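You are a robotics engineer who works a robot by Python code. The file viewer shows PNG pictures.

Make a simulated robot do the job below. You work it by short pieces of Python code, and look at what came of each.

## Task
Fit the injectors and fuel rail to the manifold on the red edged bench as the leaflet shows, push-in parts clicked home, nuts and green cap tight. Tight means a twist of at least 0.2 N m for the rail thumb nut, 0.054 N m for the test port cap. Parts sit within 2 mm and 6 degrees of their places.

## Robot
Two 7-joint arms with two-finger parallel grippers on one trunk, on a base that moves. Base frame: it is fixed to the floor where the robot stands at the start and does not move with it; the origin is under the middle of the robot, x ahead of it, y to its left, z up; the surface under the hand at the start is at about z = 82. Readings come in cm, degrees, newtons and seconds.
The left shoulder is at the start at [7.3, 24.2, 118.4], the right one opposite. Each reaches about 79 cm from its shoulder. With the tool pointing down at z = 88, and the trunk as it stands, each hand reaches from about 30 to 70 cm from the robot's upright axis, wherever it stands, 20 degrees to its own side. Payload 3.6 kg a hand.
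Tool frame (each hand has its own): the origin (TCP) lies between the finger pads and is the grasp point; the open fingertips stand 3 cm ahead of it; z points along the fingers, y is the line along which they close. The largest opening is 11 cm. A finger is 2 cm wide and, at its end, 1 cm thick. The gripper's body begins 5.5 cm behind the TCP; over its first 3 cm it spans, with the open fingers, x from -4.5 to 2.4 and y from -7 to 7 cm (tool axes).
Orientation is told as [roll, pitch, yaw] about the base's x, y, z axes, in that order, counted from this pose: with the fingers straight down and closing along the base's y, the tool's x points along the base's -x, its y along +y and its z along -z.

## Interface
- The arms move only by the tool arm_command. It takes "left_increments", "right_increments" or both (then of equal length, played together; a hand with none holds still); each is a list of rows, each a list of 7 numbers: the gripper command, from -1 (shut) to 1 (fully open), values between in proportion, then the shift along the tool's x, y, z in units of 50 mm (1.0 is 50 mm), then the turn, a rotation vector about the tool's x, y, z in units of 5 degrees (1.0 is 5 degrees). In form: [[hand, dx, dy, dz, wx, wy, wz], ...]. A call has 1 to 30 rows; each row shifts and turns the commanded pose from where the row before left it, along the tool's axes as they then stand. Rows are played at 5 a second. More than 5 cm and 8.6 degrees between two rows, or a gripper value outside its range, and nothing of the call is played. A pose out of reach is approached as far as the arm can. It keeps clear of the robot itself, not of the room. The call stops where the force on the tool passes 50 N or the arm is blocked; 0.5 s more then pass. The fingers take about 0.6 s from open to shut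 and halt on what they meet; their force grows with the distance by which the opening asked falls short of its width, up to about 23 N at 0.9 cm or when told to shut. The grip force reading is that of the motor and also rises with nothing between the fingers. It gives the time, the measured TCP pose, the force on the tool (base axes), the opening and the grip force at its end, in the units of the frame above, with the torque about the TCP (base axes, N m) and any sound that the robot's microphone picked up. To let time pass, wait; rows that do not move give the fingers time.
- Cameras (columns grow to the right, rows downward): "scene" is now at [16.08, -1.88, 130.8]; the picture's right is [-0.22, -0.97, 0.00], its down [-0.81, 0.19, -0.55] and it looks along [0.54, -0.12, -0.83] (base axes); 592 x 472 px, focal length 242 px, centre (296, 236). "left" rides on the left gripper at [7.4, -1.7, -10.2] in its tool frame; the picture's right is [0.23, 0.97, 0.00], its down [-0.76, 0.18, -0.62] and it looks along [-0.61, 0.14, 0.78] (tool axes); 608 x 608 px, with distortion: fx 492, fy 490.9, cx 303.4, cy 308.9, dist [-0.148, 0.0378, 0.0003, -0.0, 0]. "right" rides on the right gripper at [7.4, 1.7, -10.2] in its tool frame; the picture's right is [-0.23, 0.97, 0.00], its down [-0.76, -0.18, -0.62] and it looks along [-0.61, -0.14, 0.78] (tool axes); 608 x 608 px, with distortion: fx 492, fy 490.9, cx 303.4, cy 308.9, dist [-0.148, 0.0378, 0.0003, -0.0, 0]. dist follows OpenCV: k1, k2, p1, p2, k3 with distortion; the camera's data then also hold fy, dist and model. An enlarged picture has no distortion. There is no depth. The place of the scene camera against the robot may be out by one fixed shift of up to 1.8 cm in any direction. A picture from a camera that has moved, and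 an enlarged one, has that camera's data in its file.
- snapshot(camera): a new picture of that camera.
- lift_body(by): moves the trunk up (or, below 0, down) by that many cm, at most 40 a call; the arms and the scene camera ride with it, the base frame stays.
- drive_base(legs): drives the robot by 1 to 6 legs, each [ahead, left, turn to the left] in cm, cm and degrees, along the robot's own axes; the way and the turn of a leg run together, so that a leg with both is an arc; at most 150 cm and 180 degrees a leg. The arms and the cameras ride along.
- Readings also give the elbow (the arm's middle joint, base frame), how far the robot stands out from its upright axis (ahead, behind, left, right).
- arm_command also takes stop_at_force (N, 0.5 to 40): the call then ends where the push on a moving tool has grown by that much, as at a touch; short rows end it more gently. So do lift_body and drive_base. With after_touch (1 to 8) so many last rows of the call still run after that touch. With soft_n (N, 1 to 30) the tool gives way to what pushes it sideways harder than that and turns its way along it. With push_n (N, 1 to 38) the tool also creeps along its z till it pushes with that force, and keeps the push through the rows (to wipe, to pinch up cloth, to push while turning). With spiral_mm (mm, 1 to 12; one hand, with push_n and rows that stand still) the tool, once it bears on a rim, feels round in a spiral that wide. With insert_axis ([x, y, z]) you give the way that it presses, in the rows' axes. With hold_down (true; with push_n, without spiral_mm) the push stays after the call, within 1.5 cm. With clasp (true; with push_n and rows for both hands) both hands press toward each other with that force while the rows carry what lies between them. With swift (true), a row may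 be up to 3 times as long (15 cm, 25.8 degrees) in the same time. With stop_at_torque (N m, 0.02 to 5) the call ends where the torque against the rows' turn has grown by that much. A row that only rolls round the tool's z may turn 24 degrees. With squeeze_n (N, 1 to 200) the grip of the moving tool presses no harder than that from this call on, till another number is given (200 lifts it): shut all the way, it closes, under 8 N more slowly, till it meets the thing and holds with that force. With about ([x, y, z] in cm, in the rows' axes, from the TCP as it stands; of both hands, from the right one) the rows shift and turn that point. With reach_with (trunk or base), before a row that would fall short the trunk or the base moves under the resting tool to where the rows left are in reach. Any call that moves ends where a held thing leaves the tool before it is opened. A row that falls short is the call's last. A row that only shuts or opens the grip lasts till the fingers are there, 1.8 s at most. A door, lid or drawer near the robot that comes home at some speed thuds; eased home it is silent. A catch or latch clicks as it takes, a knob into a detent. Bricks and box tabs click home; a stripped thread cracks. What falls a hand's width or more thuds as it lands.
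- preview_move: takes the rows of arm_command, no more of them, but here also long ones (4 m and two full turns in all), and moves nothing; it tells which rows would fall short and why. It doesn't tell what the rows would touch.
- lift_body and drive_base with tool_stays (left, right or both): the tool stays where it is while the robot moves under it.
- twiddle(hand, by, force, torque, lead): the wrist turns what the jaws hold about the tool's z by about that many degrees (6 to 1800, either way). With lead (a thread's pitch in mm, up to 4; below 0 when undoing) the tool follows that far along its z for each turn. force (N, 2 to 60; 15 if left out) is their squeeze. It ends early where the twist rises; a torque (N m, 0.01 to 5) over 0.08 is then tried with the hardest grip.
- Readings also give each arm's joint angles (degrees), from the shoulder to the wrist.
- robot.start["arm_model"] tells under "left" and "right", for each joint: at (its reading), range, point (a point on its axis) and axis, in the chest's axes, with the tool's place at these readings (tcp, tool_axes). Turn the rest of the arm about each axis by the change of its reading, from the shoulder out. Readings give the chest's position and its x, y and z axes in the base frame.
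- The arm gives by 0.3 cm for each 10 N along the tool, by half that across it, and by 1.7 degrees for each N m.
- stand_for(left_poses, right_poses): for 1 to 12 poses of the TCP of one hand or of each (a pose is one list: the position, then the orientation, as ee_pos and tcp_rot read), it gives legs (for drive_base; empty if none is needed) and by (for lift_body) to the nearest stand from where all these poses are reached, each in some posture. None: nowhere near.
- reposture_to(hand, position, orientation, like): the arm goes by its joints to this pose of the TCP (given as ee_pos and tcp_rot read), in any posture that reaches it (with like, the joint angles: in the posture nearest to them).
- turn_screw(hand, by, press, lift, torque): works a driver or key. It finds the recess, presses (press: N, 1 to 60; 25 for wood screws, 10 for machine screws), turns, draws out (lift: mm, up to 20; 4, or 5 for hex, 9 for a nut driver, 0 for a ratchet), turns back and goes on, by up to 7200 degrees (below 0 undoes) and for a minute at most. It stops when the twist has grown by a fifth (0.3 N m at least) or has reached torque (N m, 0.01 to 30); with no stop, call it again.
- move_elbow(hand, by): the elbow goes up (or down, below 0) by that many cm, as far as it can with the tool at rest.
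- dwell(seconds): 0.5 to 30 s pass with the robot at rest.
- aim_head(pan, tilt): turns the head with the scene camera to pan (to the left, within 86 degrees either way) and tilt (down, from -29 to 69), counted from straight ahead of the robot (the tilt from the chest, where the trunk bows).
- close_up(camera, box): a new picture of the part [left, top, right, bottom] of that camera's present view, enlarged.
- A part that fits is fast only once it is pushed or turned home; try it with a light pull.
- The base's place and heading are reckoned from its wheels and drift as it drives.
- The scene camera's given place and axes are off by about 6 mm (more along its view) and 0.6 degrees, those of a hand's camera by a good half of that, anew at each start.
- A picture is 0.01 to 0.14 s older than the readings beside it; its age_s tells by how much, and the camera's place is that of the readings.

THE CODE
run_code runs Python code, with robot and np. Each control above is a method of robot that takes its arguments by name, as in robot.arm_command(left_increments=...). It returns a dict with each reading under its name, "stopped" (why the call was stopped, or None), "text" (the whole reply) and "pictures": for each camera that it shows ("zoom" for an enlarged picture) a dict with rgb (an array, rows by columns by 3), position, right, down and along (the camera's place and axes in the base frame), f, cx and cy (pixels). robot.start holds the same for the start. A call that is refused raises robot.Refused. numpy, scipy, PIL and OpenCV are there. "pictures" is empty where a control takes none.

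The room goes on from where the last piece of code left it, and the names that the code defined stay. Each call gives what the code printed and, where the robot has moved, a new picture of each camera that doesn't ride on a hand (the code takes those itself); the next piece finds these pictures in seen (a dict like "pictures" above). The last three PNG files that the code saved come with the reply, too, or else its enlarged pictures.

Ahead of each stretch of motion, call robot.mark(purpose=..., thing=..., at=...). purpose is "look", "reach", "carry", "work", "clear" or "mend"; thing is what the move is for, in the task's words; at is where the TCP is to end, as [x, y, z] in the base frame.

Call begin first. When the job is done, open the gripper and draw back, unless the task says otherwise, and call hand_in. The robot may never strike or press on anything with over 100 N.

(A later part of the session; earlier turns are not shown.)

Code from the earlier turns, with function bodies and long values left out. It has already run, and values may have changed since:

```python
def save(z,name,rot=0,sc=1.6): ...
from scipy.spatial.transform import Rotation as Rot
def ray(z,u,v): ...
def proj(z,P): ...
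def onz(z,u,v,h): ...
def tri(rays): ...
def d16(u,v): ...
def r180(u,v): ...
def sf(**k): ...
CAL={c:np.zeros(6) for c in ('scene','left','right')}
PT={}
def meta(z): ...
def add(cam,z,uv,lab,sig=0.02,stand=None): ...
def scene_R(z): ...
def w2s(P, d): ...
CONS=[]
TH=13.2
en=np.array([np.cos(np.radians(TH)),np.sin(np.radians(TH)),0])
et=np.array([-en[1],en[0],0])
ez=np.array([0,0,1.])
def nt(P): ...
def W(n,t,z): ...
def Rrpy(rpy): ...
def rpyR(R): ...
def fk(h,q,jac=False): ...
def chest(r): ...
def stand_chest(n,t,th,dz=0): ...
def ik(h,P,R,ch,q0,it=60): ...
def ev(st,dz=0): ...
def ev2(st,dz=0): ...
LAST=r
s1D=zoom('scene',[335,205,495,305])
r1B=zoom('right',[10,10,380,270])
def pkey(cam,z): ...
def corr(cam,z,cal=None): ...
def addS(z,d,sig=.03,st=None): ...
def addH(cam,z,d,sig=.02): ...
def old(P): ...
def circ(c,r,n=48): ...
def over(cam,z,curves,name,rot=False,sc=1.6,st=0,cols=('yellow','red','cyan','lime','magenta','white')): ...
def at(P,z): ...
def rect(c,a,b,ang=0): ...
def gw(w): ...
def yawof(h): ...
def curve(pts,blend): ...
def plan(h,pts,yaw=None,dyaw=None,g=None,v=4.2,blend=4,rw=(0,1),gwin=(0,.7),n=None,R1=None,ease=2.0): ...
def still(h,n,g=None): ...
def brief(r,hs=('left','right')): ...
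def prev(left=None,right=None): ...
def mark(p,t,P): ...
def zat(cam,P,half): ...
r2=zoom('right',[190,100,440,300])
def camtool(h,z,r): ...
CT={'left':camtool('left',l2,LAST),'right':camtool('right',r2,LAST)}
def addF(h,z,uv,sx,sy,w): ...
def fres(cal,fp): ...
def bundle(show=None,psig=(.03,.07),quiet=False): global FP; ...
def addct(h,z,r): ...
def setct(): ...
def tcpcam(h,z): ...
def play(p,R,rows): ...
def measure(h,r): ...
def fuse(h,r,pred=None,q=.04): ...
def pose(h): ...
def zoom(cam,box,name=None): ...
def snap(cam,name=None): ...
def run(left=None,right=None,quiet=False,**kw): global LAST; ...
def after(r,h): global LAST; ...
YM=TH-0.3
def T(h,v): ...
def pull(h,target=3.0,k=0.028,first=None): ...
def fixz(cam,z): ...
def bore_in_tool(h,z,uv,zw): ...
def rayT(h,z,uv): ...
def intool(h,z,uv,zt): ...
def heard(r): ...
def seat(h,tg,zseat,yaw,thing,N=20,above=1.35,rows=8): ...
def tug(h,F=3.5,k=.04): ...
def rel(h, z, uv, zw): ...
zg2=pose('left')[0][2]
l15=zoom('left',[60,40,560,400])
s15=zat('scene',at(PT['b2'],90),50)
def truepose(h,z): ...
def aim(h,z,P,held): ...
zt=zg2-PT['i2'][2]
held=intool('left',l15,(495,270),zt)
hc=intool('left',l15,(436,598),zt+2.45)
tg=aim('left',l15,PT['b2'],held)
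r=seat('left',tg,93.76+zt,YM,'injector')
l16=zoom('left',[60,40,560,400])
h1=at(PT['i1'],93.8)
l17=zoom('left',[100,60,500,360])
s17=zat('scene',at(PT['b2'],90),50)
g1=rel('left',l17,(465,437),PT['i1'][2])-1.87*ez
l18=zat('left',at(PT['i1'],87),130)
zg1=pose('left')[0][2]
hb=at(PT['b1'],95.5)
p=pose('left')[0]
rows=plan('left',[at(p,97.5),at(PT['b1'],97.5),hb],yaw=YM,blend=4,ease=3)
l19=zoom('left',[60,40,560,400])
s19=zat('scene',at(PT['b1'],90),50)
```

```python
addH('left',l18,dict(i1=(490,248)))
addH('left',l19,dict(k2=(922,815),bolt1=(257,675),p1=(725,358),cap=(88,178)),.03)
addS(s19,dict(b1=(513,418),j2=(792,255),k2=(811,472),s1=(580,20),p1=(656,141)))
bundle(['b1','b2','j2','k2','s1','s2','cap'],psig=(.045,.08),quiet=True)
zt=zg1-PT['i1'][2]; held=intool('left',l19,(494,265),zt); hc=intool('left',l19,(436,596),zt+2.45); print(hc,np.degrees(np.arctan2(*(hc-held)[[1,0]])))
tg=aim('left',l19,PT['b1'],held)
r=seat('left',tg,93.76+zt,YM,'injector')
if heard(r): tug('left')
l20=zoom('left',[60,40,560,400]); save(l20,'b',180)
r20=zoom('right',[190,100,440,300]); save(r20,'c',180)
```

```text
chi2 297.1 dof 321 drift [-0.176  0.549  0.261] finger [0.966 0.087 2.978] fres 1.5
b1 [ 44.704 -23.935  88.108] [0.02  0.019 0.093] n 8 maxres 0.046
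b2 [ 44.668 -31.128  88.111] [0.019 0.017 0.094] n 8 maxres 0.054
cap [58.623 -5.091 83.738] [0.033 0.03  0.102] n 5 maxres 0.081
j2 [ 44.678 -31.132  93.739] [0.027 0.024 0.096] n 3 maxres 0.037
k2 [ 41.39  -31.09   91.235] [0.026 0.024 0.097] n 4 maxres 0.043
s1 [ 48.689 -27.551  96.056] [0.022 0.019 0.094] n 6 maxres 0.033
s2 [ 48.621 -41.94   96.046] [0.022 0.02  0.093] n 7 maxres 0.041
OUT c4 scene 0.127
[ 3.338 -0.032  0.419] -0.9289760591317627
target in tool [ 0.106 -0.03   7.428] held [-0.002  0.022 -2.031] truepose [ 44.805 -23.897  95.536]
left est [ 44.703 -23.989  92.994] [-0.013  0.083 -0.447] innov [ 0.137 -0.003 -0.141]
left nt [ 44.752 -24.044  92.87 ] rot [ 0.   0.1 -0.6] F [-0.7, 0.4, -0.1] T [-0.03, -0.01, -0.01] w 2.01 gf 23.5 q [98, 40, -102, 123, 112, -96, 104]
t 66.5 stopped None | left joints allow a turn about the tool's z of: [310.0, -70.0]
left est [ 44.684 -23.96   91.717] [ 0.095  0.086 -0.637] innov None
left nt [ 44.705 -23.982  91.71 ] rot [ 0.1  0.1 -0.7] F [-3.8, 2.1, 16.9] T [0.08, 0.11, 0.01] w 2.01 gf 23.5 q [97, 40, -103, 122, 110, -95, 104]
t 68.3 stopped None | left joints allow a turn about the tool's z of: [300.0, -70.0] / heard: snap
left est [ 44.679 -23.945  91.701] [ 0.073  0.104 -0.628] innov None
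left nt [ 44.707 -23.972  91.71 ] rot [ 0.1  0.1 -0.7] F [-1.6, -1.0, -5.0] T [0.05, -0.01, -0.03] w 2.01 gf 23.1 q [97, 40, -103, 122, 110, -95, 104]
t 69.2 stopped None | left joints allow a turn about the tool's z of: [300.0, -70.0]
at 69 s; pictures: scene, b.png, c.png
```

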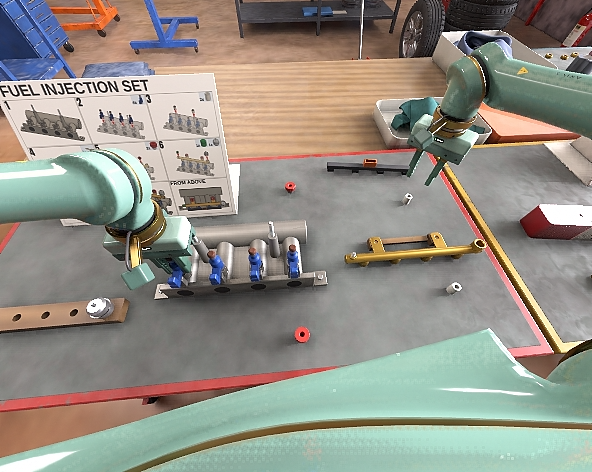

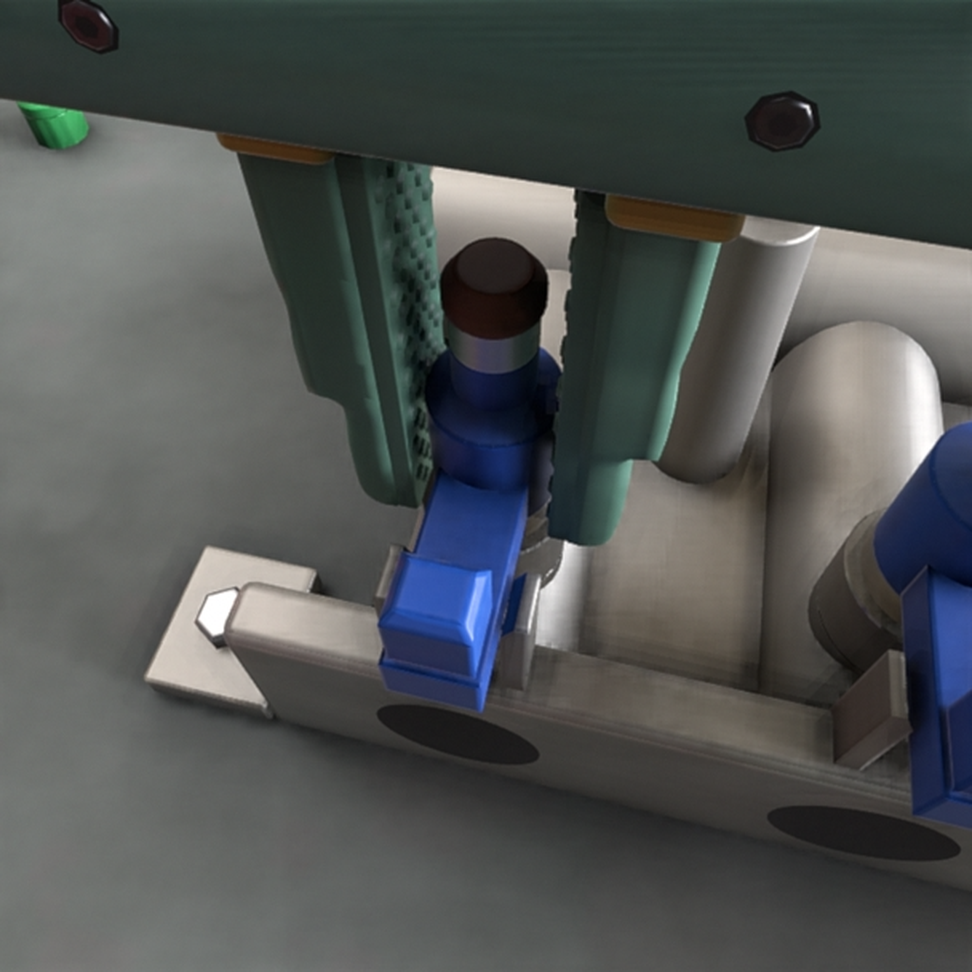

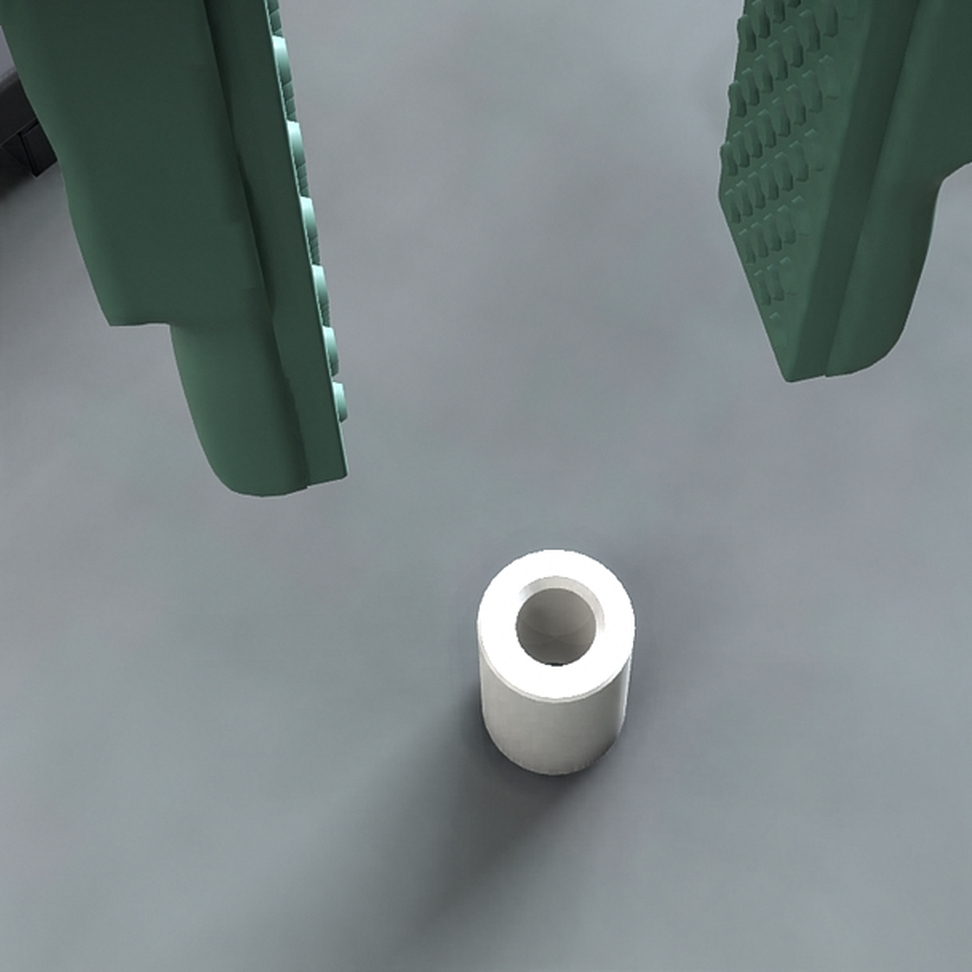

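```python
addH('left',l20,dict(j1=(494,266),k1=(436,596)))
PT['j1']=at(PT['b1'],93.74); PT['k1']=PT['j1']-3.25*en-2.5*ez
CONS.append(lambda P:list((P['j1']-P['b1'])[:2]/.03)+[(P['j1']-P['j4'])[2]/.03,(P['k1']-P['k4'])[2]/.03])
fuse('right',LAST); print(nt(pose('right')[0]),nt(PT['spB']))
S=PT['spB']; over('right',r2,[circ(S,.75),circ(at(S,81.8),.75),circ(S,.38)],'a',True)
gs=rel('right',r20,(556,623.5),S[2]); print(nt(gs)); gs=at(gs,85.45)
mark('clear','injector',at(PT['b1'],97))
run(still('left',1,gw(3.4)),quiet=True); fuse('left',LAST)
hc_=at(PT['cap'],93)
rl=plan('left',[at(pose('left')[0],99.5),at(hc_,99)-2*et-2*en,hc_],yaw=YM,blend=4)
rr=plan('right',[at(gs,90),gs],yaw=TH-45,g=gw(3.0),v=2,blend=1,n=len(rl))
mark('reach','spacer',gs)
run(rl,rr)
r21=zoom('right',[190,150,440,400]); save(r21,'b',180)
l21=zat('left',PT['cap'],110); save(l21,'c',180)
```

```text
[ 62.887 -77.365  93.025] [ 62.593 -77.266  84.237]
[ 62.621 -77.239  84.236]
left est [58.474 -5.089 93.275] [ 0.085 -0.044 -0.08 ] innov [-0.145 -0.032  0.275]
right est [ 62.596 -77.245  85.492] [ -0.059  -0.191 -44.968] innov [-0.035 -0.019  0.064]
left nt [58.545 -5.042 93.29 ] rot [ 0.  -0.1 -0.1] F [-0.1, -0.7, 0.2] T [0.01, 0.0, 0.01] w 3.43 gf 0.1 q [95, 48, -95, 83, 118, -99, 58]
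right nt [ 62.605 -77.288  85.55 ] rot [  0.   -0.3 -44.9] F [0.1, 0.6, -0.7] T [0.0, 0.02, -0.01] w 2.95 gf 0.1 q [80, 62, -88, 87, -125, 89, -128]
t 73.0 stopped None | left joints allow a turn about the tool's z of: [240.0, -120.0] / right joints allow a turn about the tool's z of: [320.0, -40.0]
at 73 s; pictures: scene, a.png, b.png, c.png
```

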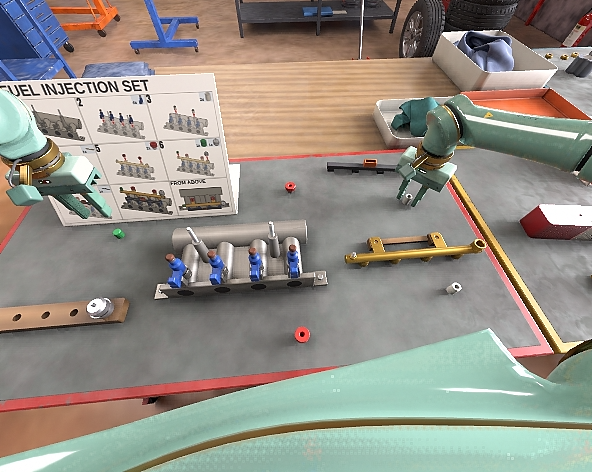

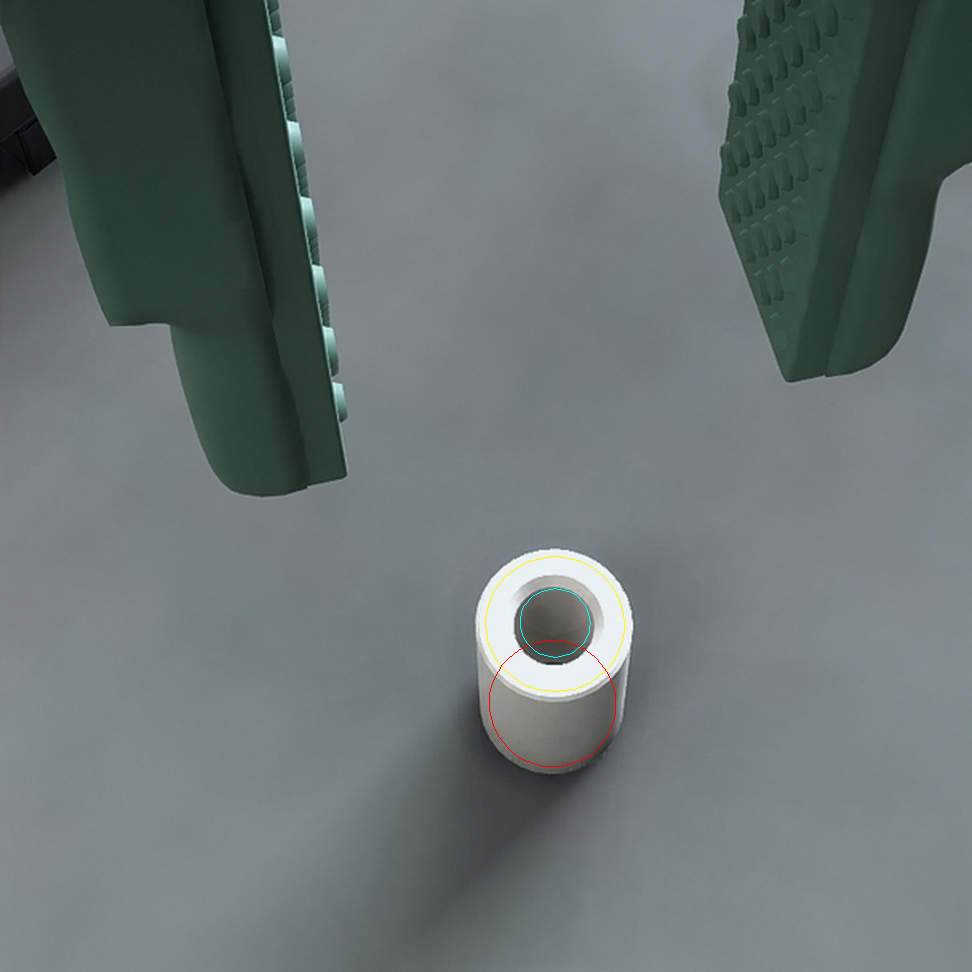

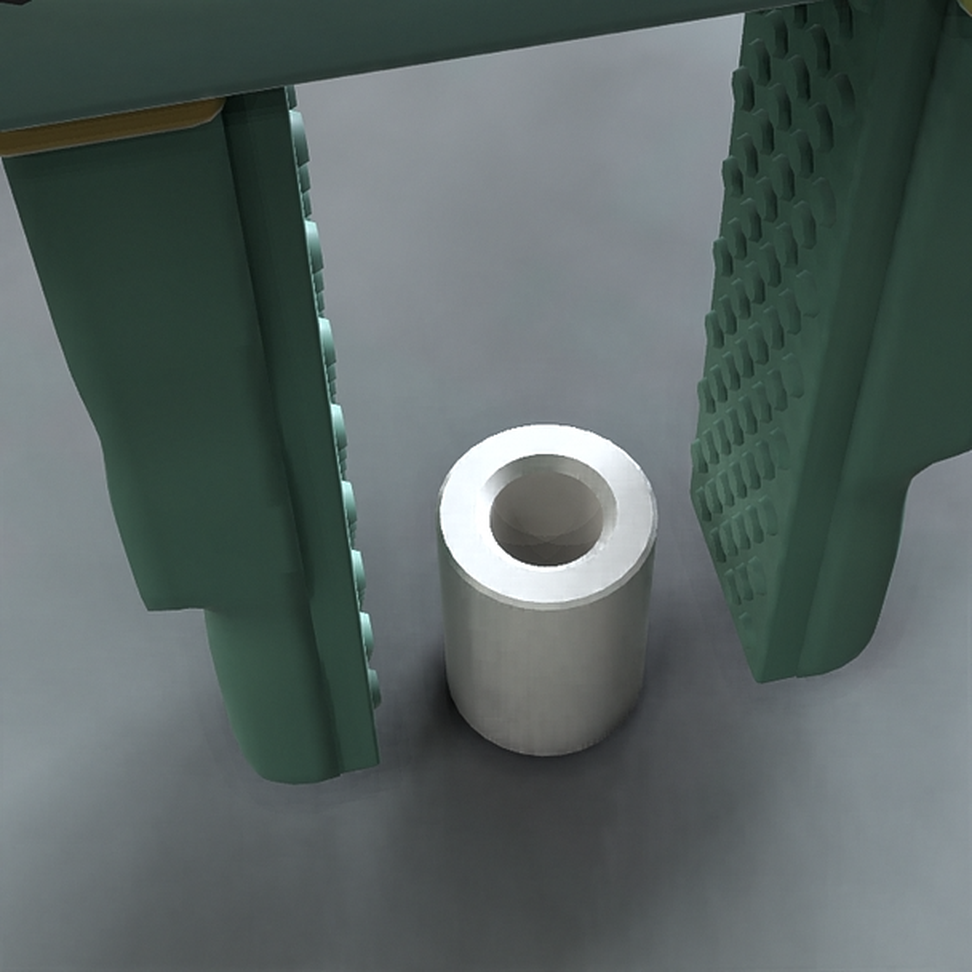

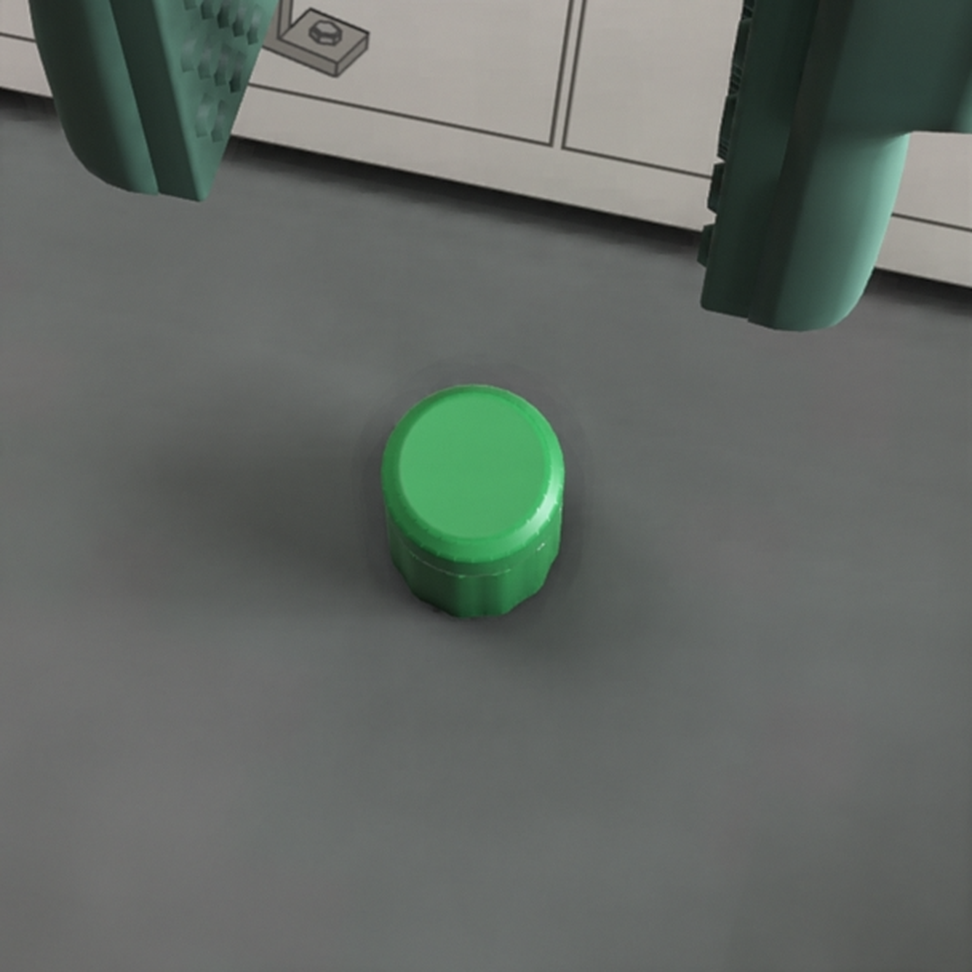

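```python
addH('right',r21,dict(spB=(547.5,510.5)))
addF('right',r21,(379,764),1,1,2.95);addF('right',r21,(760,683),1,-1,2.95);addF('right',r21,(691,494),-1,-1,2.95)
addH('left',l21,dict(cap=(473,464),Lc1=(559,147)))
run(right=still('right',1,-1),quiet=True); print(LAST['right_grip_width'],LAST['right_wrist_force'])
zgs=pose('right')[0][2]
hs=at(PT['s1'],102); mark('carry','spacer',hs)
p=pose('right')[0]
rows=plan('right',[at(p,94)+2*et,W(53,-48,103.5),at(hs,103.7),hs],yaw=TH-45,blend=7,ease=2.5); prev(right=rows)
run(right=rows)
r22=zoom('right',[60,40,560,400]); save(r22,'b',180)
s22=zat('scene',at(PT['s1'],95),50); save(s22,'c')
```

```text
1.6 [0.1, 0.0, 0.5]
17 rows: every row is in reach
right est [ 48.791 -27.573 102.038] [  0.068   0.118 -44.982] innov [0.173 0.002 0.063]
right nt [ 48.92 -27.6  102.08] rot [  0.1   0.2 -45. ] F [0.8, 0.2, 0.1] T [-0.01, -0.02, 0.01] w 1.6 gf 23.4 q [99, -6, -84, 81, -130, 118, -80]
t 77.6 stopped None | right joints allow a turn about the tool's z of: [270.0, -100.0]
at 78 s; pictures: scene, b.png, c.png
```

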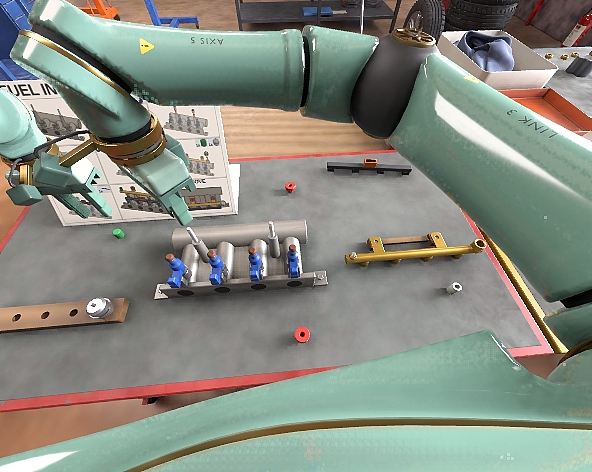

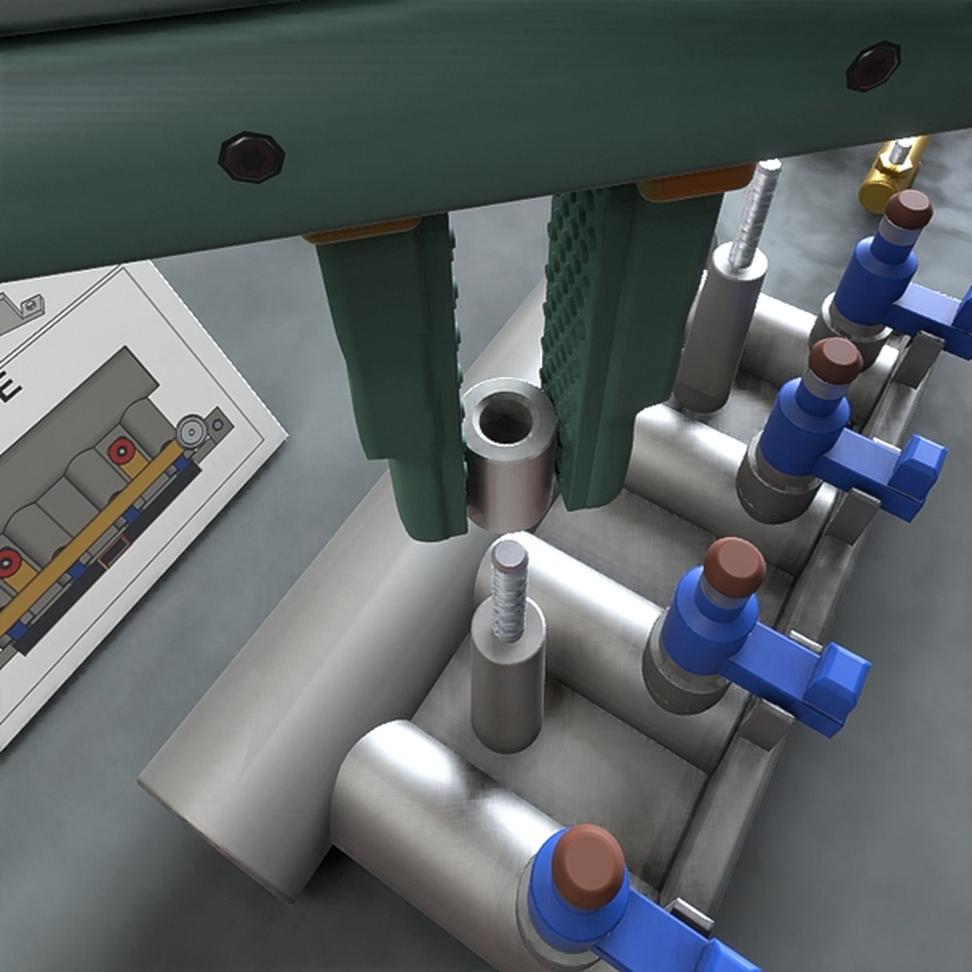

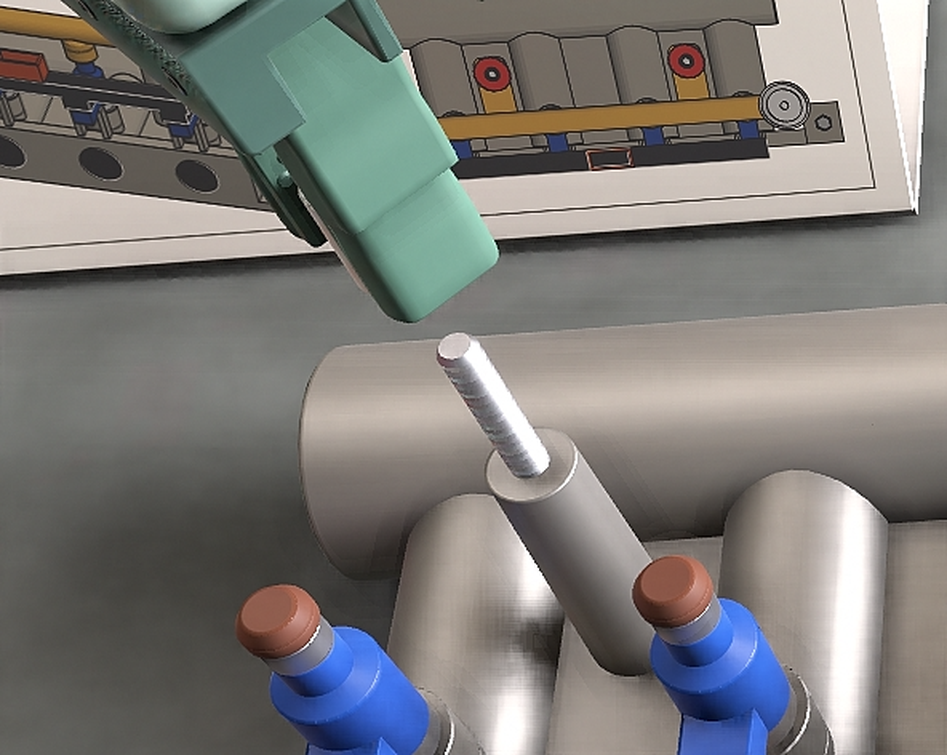

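```python
addH('right',r22,dict(j1=(589,862),j2=(739,561),j3=(837,353),j4=(910,202),Lnut2=(122,451)),.03)
addS(s22,dict(s1=(455,346),p1=(531,465),j1=(272,610),j2=(668,580),Lnut1=(492,74),Lnut2=(686,61)))
r22b=zoom('right',[215,110,385,280]); save(r22b,'a',180)
```

```text
at 78 s; pictures: a.png
```

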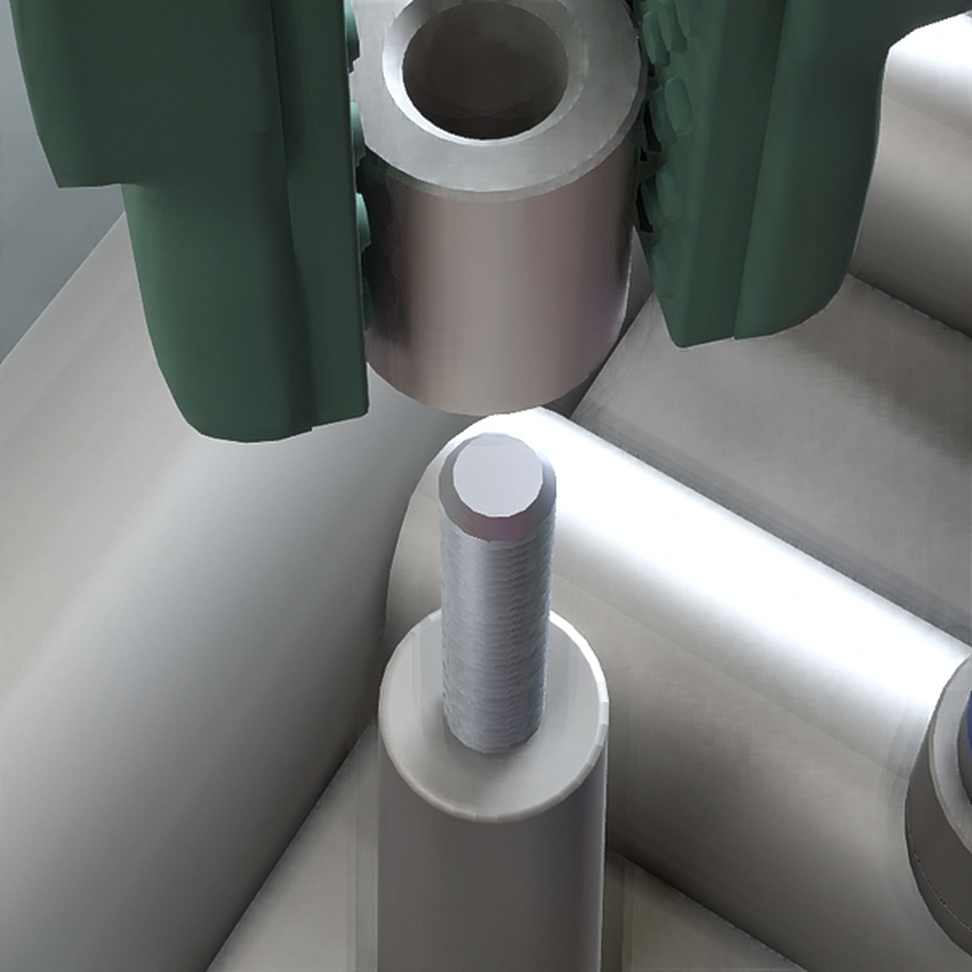

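```python
addH('right',r22b,dict(s1=(498,474),p1=(494,707)))
bundle(['s1','s2','p1','spB','j1','j2','j3','j4','cap'],psig=(.045,.08))
zt=zgs-PT['spB'][2]; held=intool('right',r22b,(486,57),zt); print(zt,held,intool('right',r21,(547.5,510.5),zt))
tg=aim('right',r22b,PT['s1'],held)
SPL=2.45
zseat=PT['p1'][2]+SPL+zt; print(zseat)
mark('carry','spacer',at(tg,zseat))
run(right=plan('right',[at(tg,100.3)],yaw=TH-45,v=1.2,ease=1))
rows=plan('right',[at(pose('right')[0],zseat-.4)],v=.5,ease=0)
r=run(right=rows,stop_at_force=5)
r23=zoom('right',[160,110,460,410]); save(r23,'a',180)
```

```text
chi2 327.1 dof 361 drift [-0.19   0.544  0.247] finger [0.965 0.091 2.98 ] fres 1.4
scene [ 1.075  0.79  -1.057 -0.339  0.124 -0.056] [0.045 0.072 0.083 0.071 0.054 0.052]
left [-0.058 -0.216  0.226  0.046 -0.122 -0.116] [0.017 0.057 0.074 0.072 0.056 0.048]
right [ 0.192 -0.103 -0.567 -0.117 -0.169  0.113] [0.023 0.058 0.076 0.078 0.071 0.057]
cap [58.623 -5.069 83.719] [0.03  0.027 0.101] n 6 maxres 0.096
j1 [ 44.711 -23.942  93.71 ] [0.024 0.023 0.095] n 3 maxres 0.039
j2 [ 44.658 -31.13   93.735] [0.023 0.02  0.094] n 5 maxres 0.054
j3 [ 44.633 -38.344  93.719] [0.022 0.02  0.093] n 5 maxres 0.033
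j4 [ 44.587 -45.509  93.716] [0.023 0.021 0.092] n 6 maxres 0.049
p1 [ 48.678 -27.559  91.927] [0.02  0.017 0.093] n 9 maxres 0.061
s1 [ 48.683 -27.547  96.056] [0.02  0.017 0.092] n 8 maxres 0.032
s2 [ 48.622 -41.934  96.042] [0.021 0.018 0.092] n 7 maxres 0.037
spB [ 62.59  -77.264  84.237] [0.055 0.046 0.124] n 7 maxres 0.065
OUT cap scene 0.096
OUT c4 scene 0.126
1.2689477633950048 [-0.058 -0.005  1.269] [ 0.033 -0.     1.269]
target in tool [ 0.081 -0.083  6.031] held [-0.058 -0.005  1.269] truepose [ 48.802 -27.557 102.087]
95.64641464477889
right est [ 48.642 -27.534 100.365] [  0.064   0.05  -44.969] innov [ 0.01  -0.004  0.108]
right nt [ 48.604 -27.588 100.38 ] rot [  0.    0.1 -44.9] F [0.1, -0.6, -0.1] T [0.02, -0.03, 0.0] w 1.6 gf 23.2 q [95, -6, -84, 82, -133, 117, -80]
t 78.5 stopped None | right joints allow a turn about the tool's z of: [270.0, -100.0]
right est [ 48.649 -27.596  99.468] [  0.179   0.105 -44.984] innov None
right nt [ 48.552 -27.637  99.51 ] rot [  0.2   0.1 -45. ] F [1.6, -0.5, 1.3] T [-0.03, -0.02, 0.01] w 1.6 gf 23.0 q [95, -6, -85, 82, -134, 116, -80]
t 79.9 stopped stopped in row 4 (right hand): the force on the tool changed by as much as was asked; the commanded pose now lies on the row's line, as far along as the tool got | right joints allow a turn about the tool's z of: [270.0, -100.0] / stopped in row 4 (right hand): the force on the tool changed by as much as was asked; the commanded pose now lies on the row's line, as far along as the tool got
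at 80 s; pictures: scene, a.png
```

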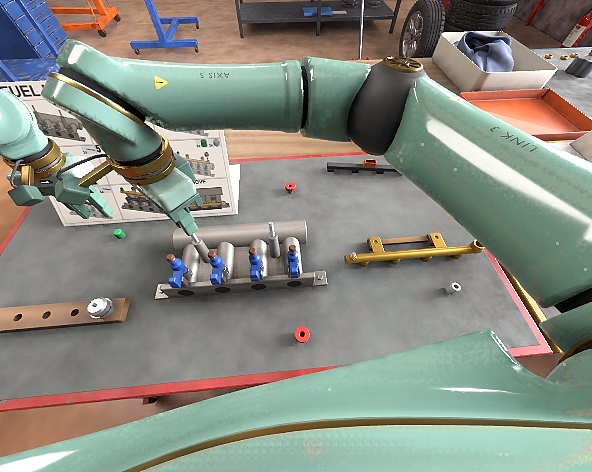

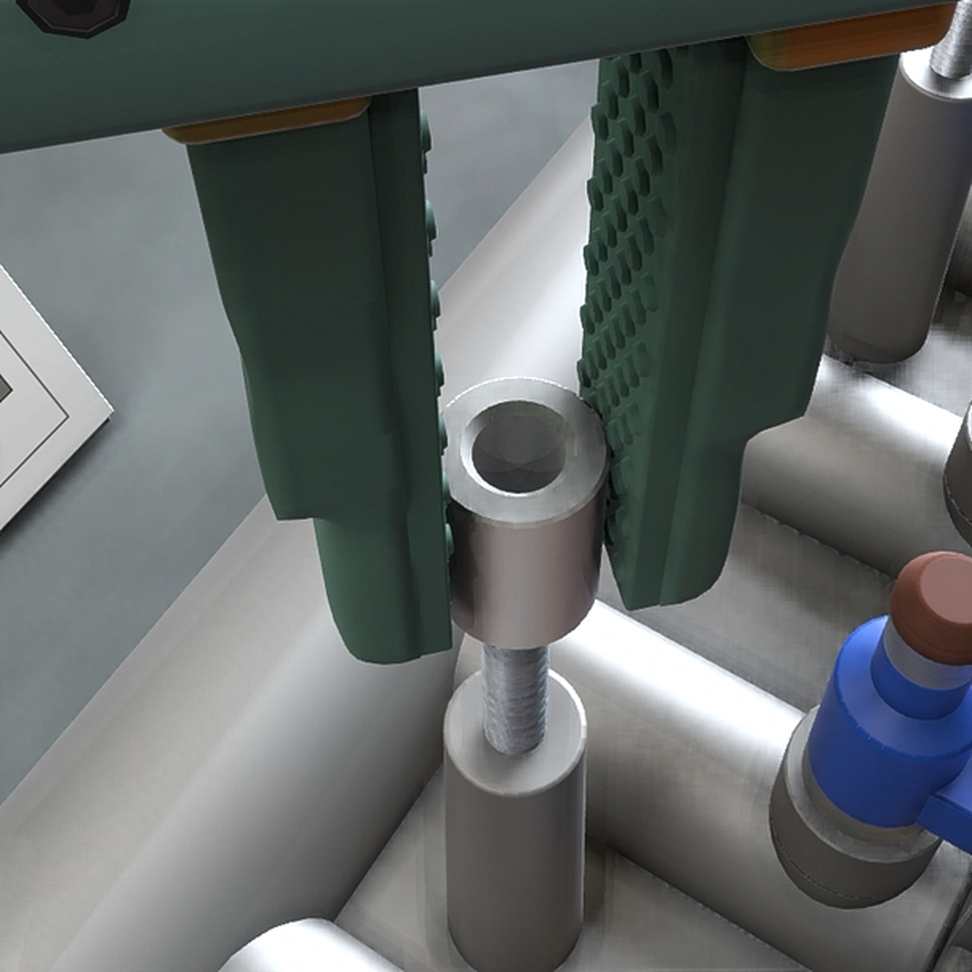

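```python
held=intool('right',r23,(517,447.5),zt); p1t=intool('right',r23,(514.5,730),pose('right')[0][2]-PT['p1'][2]); print(held,p1t, pose('right')[1].T@np.array(LAST['right_wrist_force']))
over('right',r23,[circ(T('right',held),.85),circ(T('right',held+[0,0,2.45]),.85),circ(T('right',p1t),.85),circ(T('right',held),.5)],'a',True)
```

```text
[-0.049  0.015  1.269] [-0.03   0.013  7.54 ] [-1.621  0.422 -1.302]
at 80 s; pictures: a.png
```

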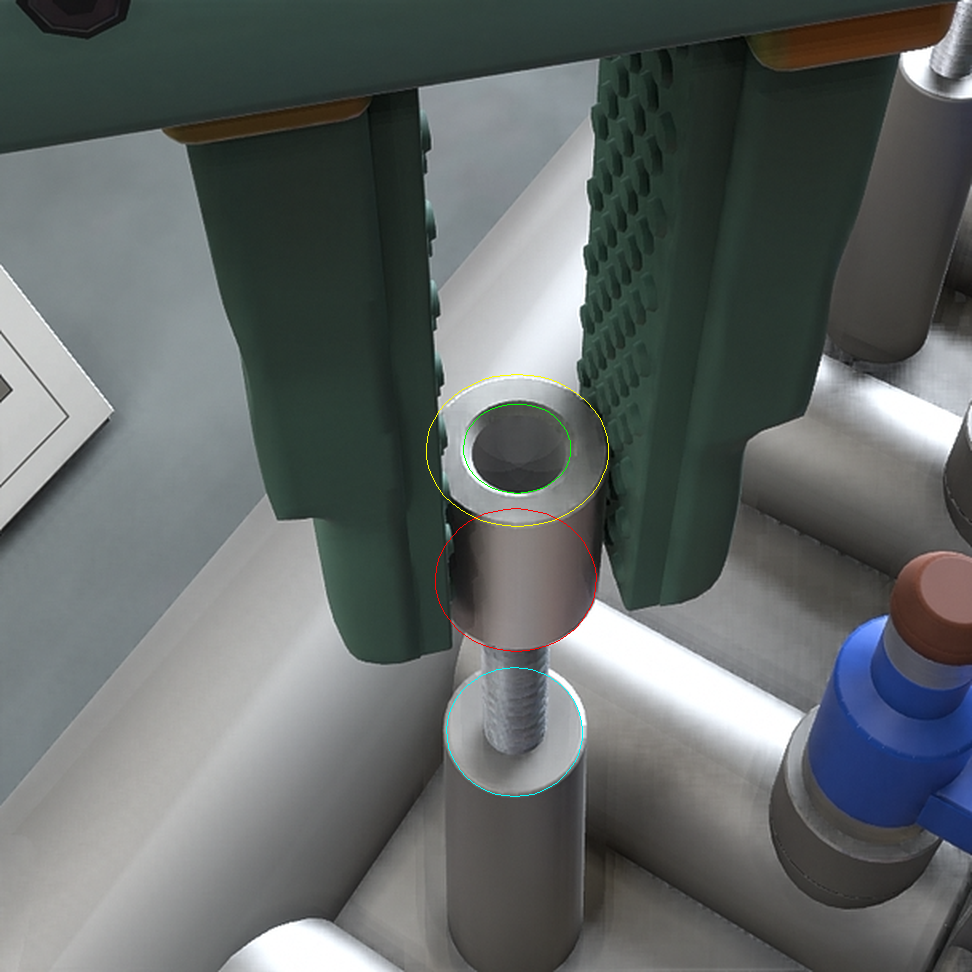

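```python
dz=pose('right')[0][2]-zseat+.4; n=8
rows=[[-1,-.06/5,.015/5,.05/5,0,0,0]]+[[-1,0,0,dz/n/5,0,0,0]]*n
r=run(right=rows,stop_at_force=8)
r24=zoom('right',[160,110,460,410]); save(r24,'a',180)
```

```text
right est [ 48.691 -27.652  95.558] [  0.194   0.015 -45.011] innov None
right nt [ 48.644 -27.638  95.48 ] rot [  0.2   0.  -45. ] F [2.2, -0.4, 2.6] T [-0.02, -0.1, -0.01] w 1.6 gf 22.9 q [90, -5, -88, 81, -135, 112, -78]
t 82.6 stopped stopped in row 9 (right hand): the force on the tool changed by as much as was asked; the commanded pose now lies on the row's line, as far along as the tool got | right joints allow a turn about the tool's z of: [260.0, -100.0] / stopped in row 9 (right hand): the force on the tool changed by as much as was asked; the commanded pose now lies on the row's line, as far along as the tool got
at 83 s; pictures: scene, a.png
```

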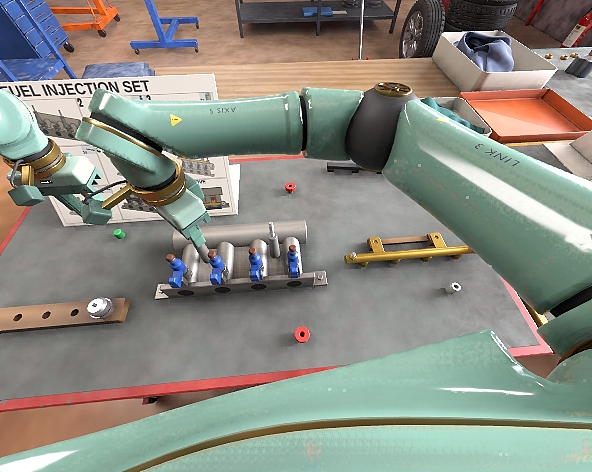

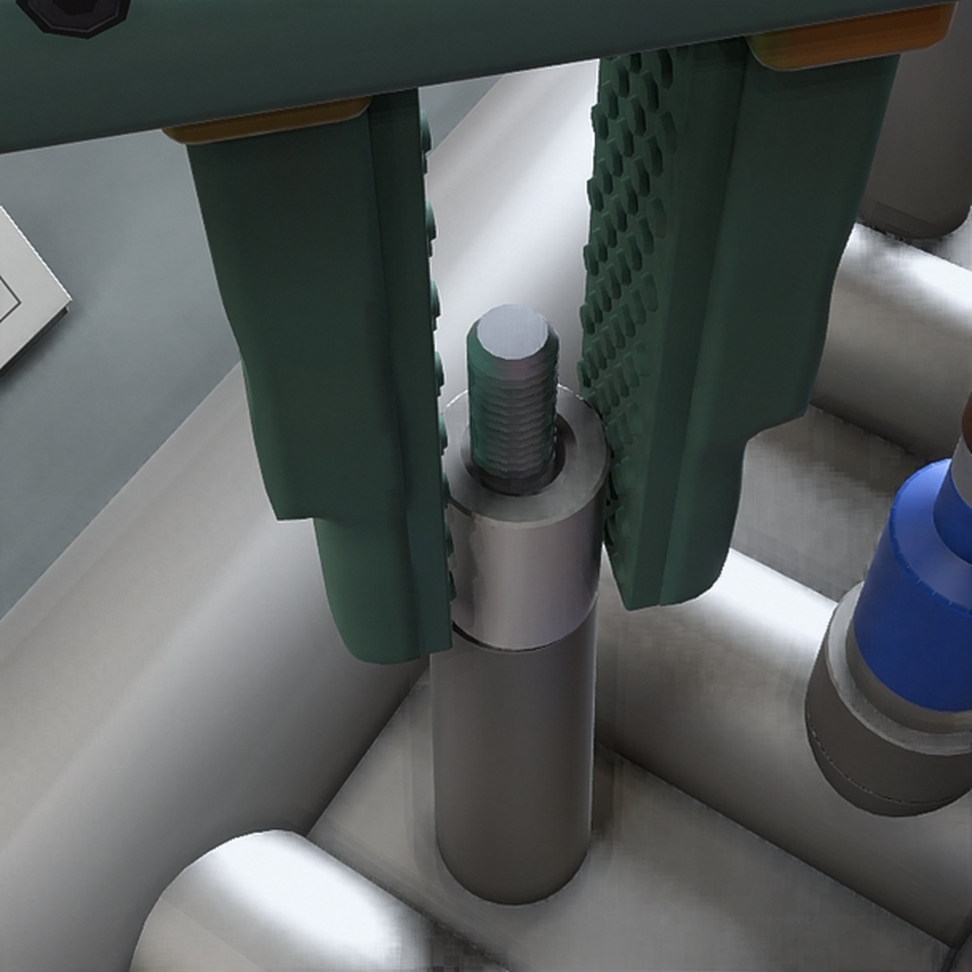

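```python
addH('right',r24,dict(s1=(511.5,332)))
mark('clear','spacer',at(PT['s1'],101))
run(right=still('right',1,gw(3.0)),quiet=True); fuse('right',LAST)
ha=at(PT['spA'],89.8)
rows=plan('right',[at(pose('right')[0],102),W(46,-50,101.5),W(39,-76,94),ha],yaw=TH-45,blend=5); prev(right=rows)
ch=chest(LAST); print(ik('right',ha,Rrpy([0,0,TH-45]),ch,[45,110,-80,135,-130,55,-100]))
```

```text
17 rows: right hand would fall short: row 12, 13, 14, 15 (row 12: joint 4 at its end (1 is at the shoulder); short by 2.1 cm and 0.0 degrees; another posture of the arm reaches the last pose; with reach_with the robot looks for a place from which the rows are in reach)
(array([  29.641,  104.816,  -54.093,  142.512, -127.353,   70.056,  -98.922]), np.float64(5.43947802490796e-15), np.float64(1.4877873307468121), array([ 43.225, -89.309, 124.156]))
at 83 s; pictures: scene
```

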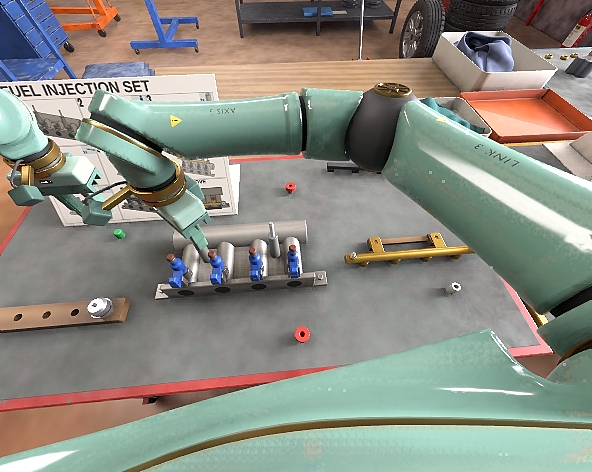

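```python
ha=at(PT['spA'],89.3)
rows=plan('right',[at(pose('right')[0],102),W(49,-46,102),W(47,-76,94),W(39.5,-78.3,90.6),ha],yaw=TH-45,blend=5); prev(right=rows)
def q4s(h,rows,q0=None):
    p,R=pose(h); q=np.array(LAST[h+'_joint angles']) if q0 is None else q0; ch=chest(LAST); out=[]
    for r_ in rows:
        p,R=play(p,R,[r_]); q,e,m,el=ik(h,p,R,ch,q,14); out.append((np.round(nt(p),1).tolist(),int(q[3]),int(m),round(e,1)))
    return out
for o in q4s('right',rows): print(o)
print(tri([ray(corr('right',r1B),*r180(485,692)),ray(corr('scene',s1D),*d16(485,365))]))
```

```text
18 rows: every row is in reach
([48.7, -27.6, 96.2], 81, 17, np.float64(0.0))
([48.7, -27.7, 98.5], 81, 17, np.float64(0.0))
([48.7, -29.8, 101.4], 86, 21, np.float64(0.0))
([48.8, -33.9, 102.0], 95, 29, np.float64(0.0))
([48.9, -38.1, 102.0], 103, 36, np.float64(0.0))
([48.9, -42.3, 102.0], 110, 33, np.float64(0.0))
([48.9, -46.5, 101.6], 116, 27, np.float64(0.0))
([48.7, -50.6, 100.8], 121, 22, np.float64(0.0))
([48.4, -54.7, 99.7], 126, 17, np.float64(0.0))
([48.2, -58.7, 98.6], 129, 14, np.float64(0.0))
([47.9, -62.8, 97.5], 131, 12, np.float64(0.0))
([47.6, -66.8, 96.5], 132, 11, np.float64(0.0))
([47.3, -70.9, 95.4], 132, 11, np.float64(0.0))
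([46.4, -74.7, 94.1], 131, 12, np.float64(0.0))
([43.5, -77.1, 92.4], 135, 8, np.float64(0.0))
([40.3, -78.0, 90.8], 139, 4, np.float64(0.0))
([38.4, -78.3, 89.7], 141, 2, np.float64(0.0))
([37.8, -78.3, 89.3], 142, 1, np.float64(0.0))
(array([ 60.65 , -59.592,  86.294]), [0.377, 0.377])
at 83 s; pictures: scene
```

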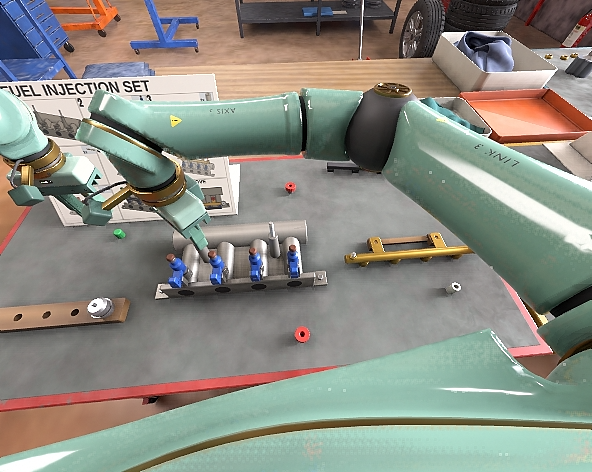

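```python
rows=plan('right',[at(pose('right')[0],102.8),W(49,-46,102),W(47,-76,94),W(39.5,-78.3,90.6),ha],yaw=TH-45,blend=4)
mark('reach','spacer',ha)
run(right=rows)
r25=zat('right',PT['spA'],120); save(r25,'a',180)
save(snap('right'),'b',180)
```

```text
right est [ 37.364 -78.357  89.443] [ -0.112   0.125 -44.88 ] innov [-0.435 -0.133  0.143]
right nt [ 37.302 -78.358  89.5  ] rot [ -0.1   0.1 -44.9] F [-0.2, 1.3, -0.6] T [0.02, -0.03, 0.0] w 2.99 gf 0.0 q [75, 102, -95, 143, -134, 83, -107]
t 87.2 stopped None | right joints allow a turn about the tool's z of: [300.0, -60.0]
at 87 s; pictures: scene, a.png, b.png
```

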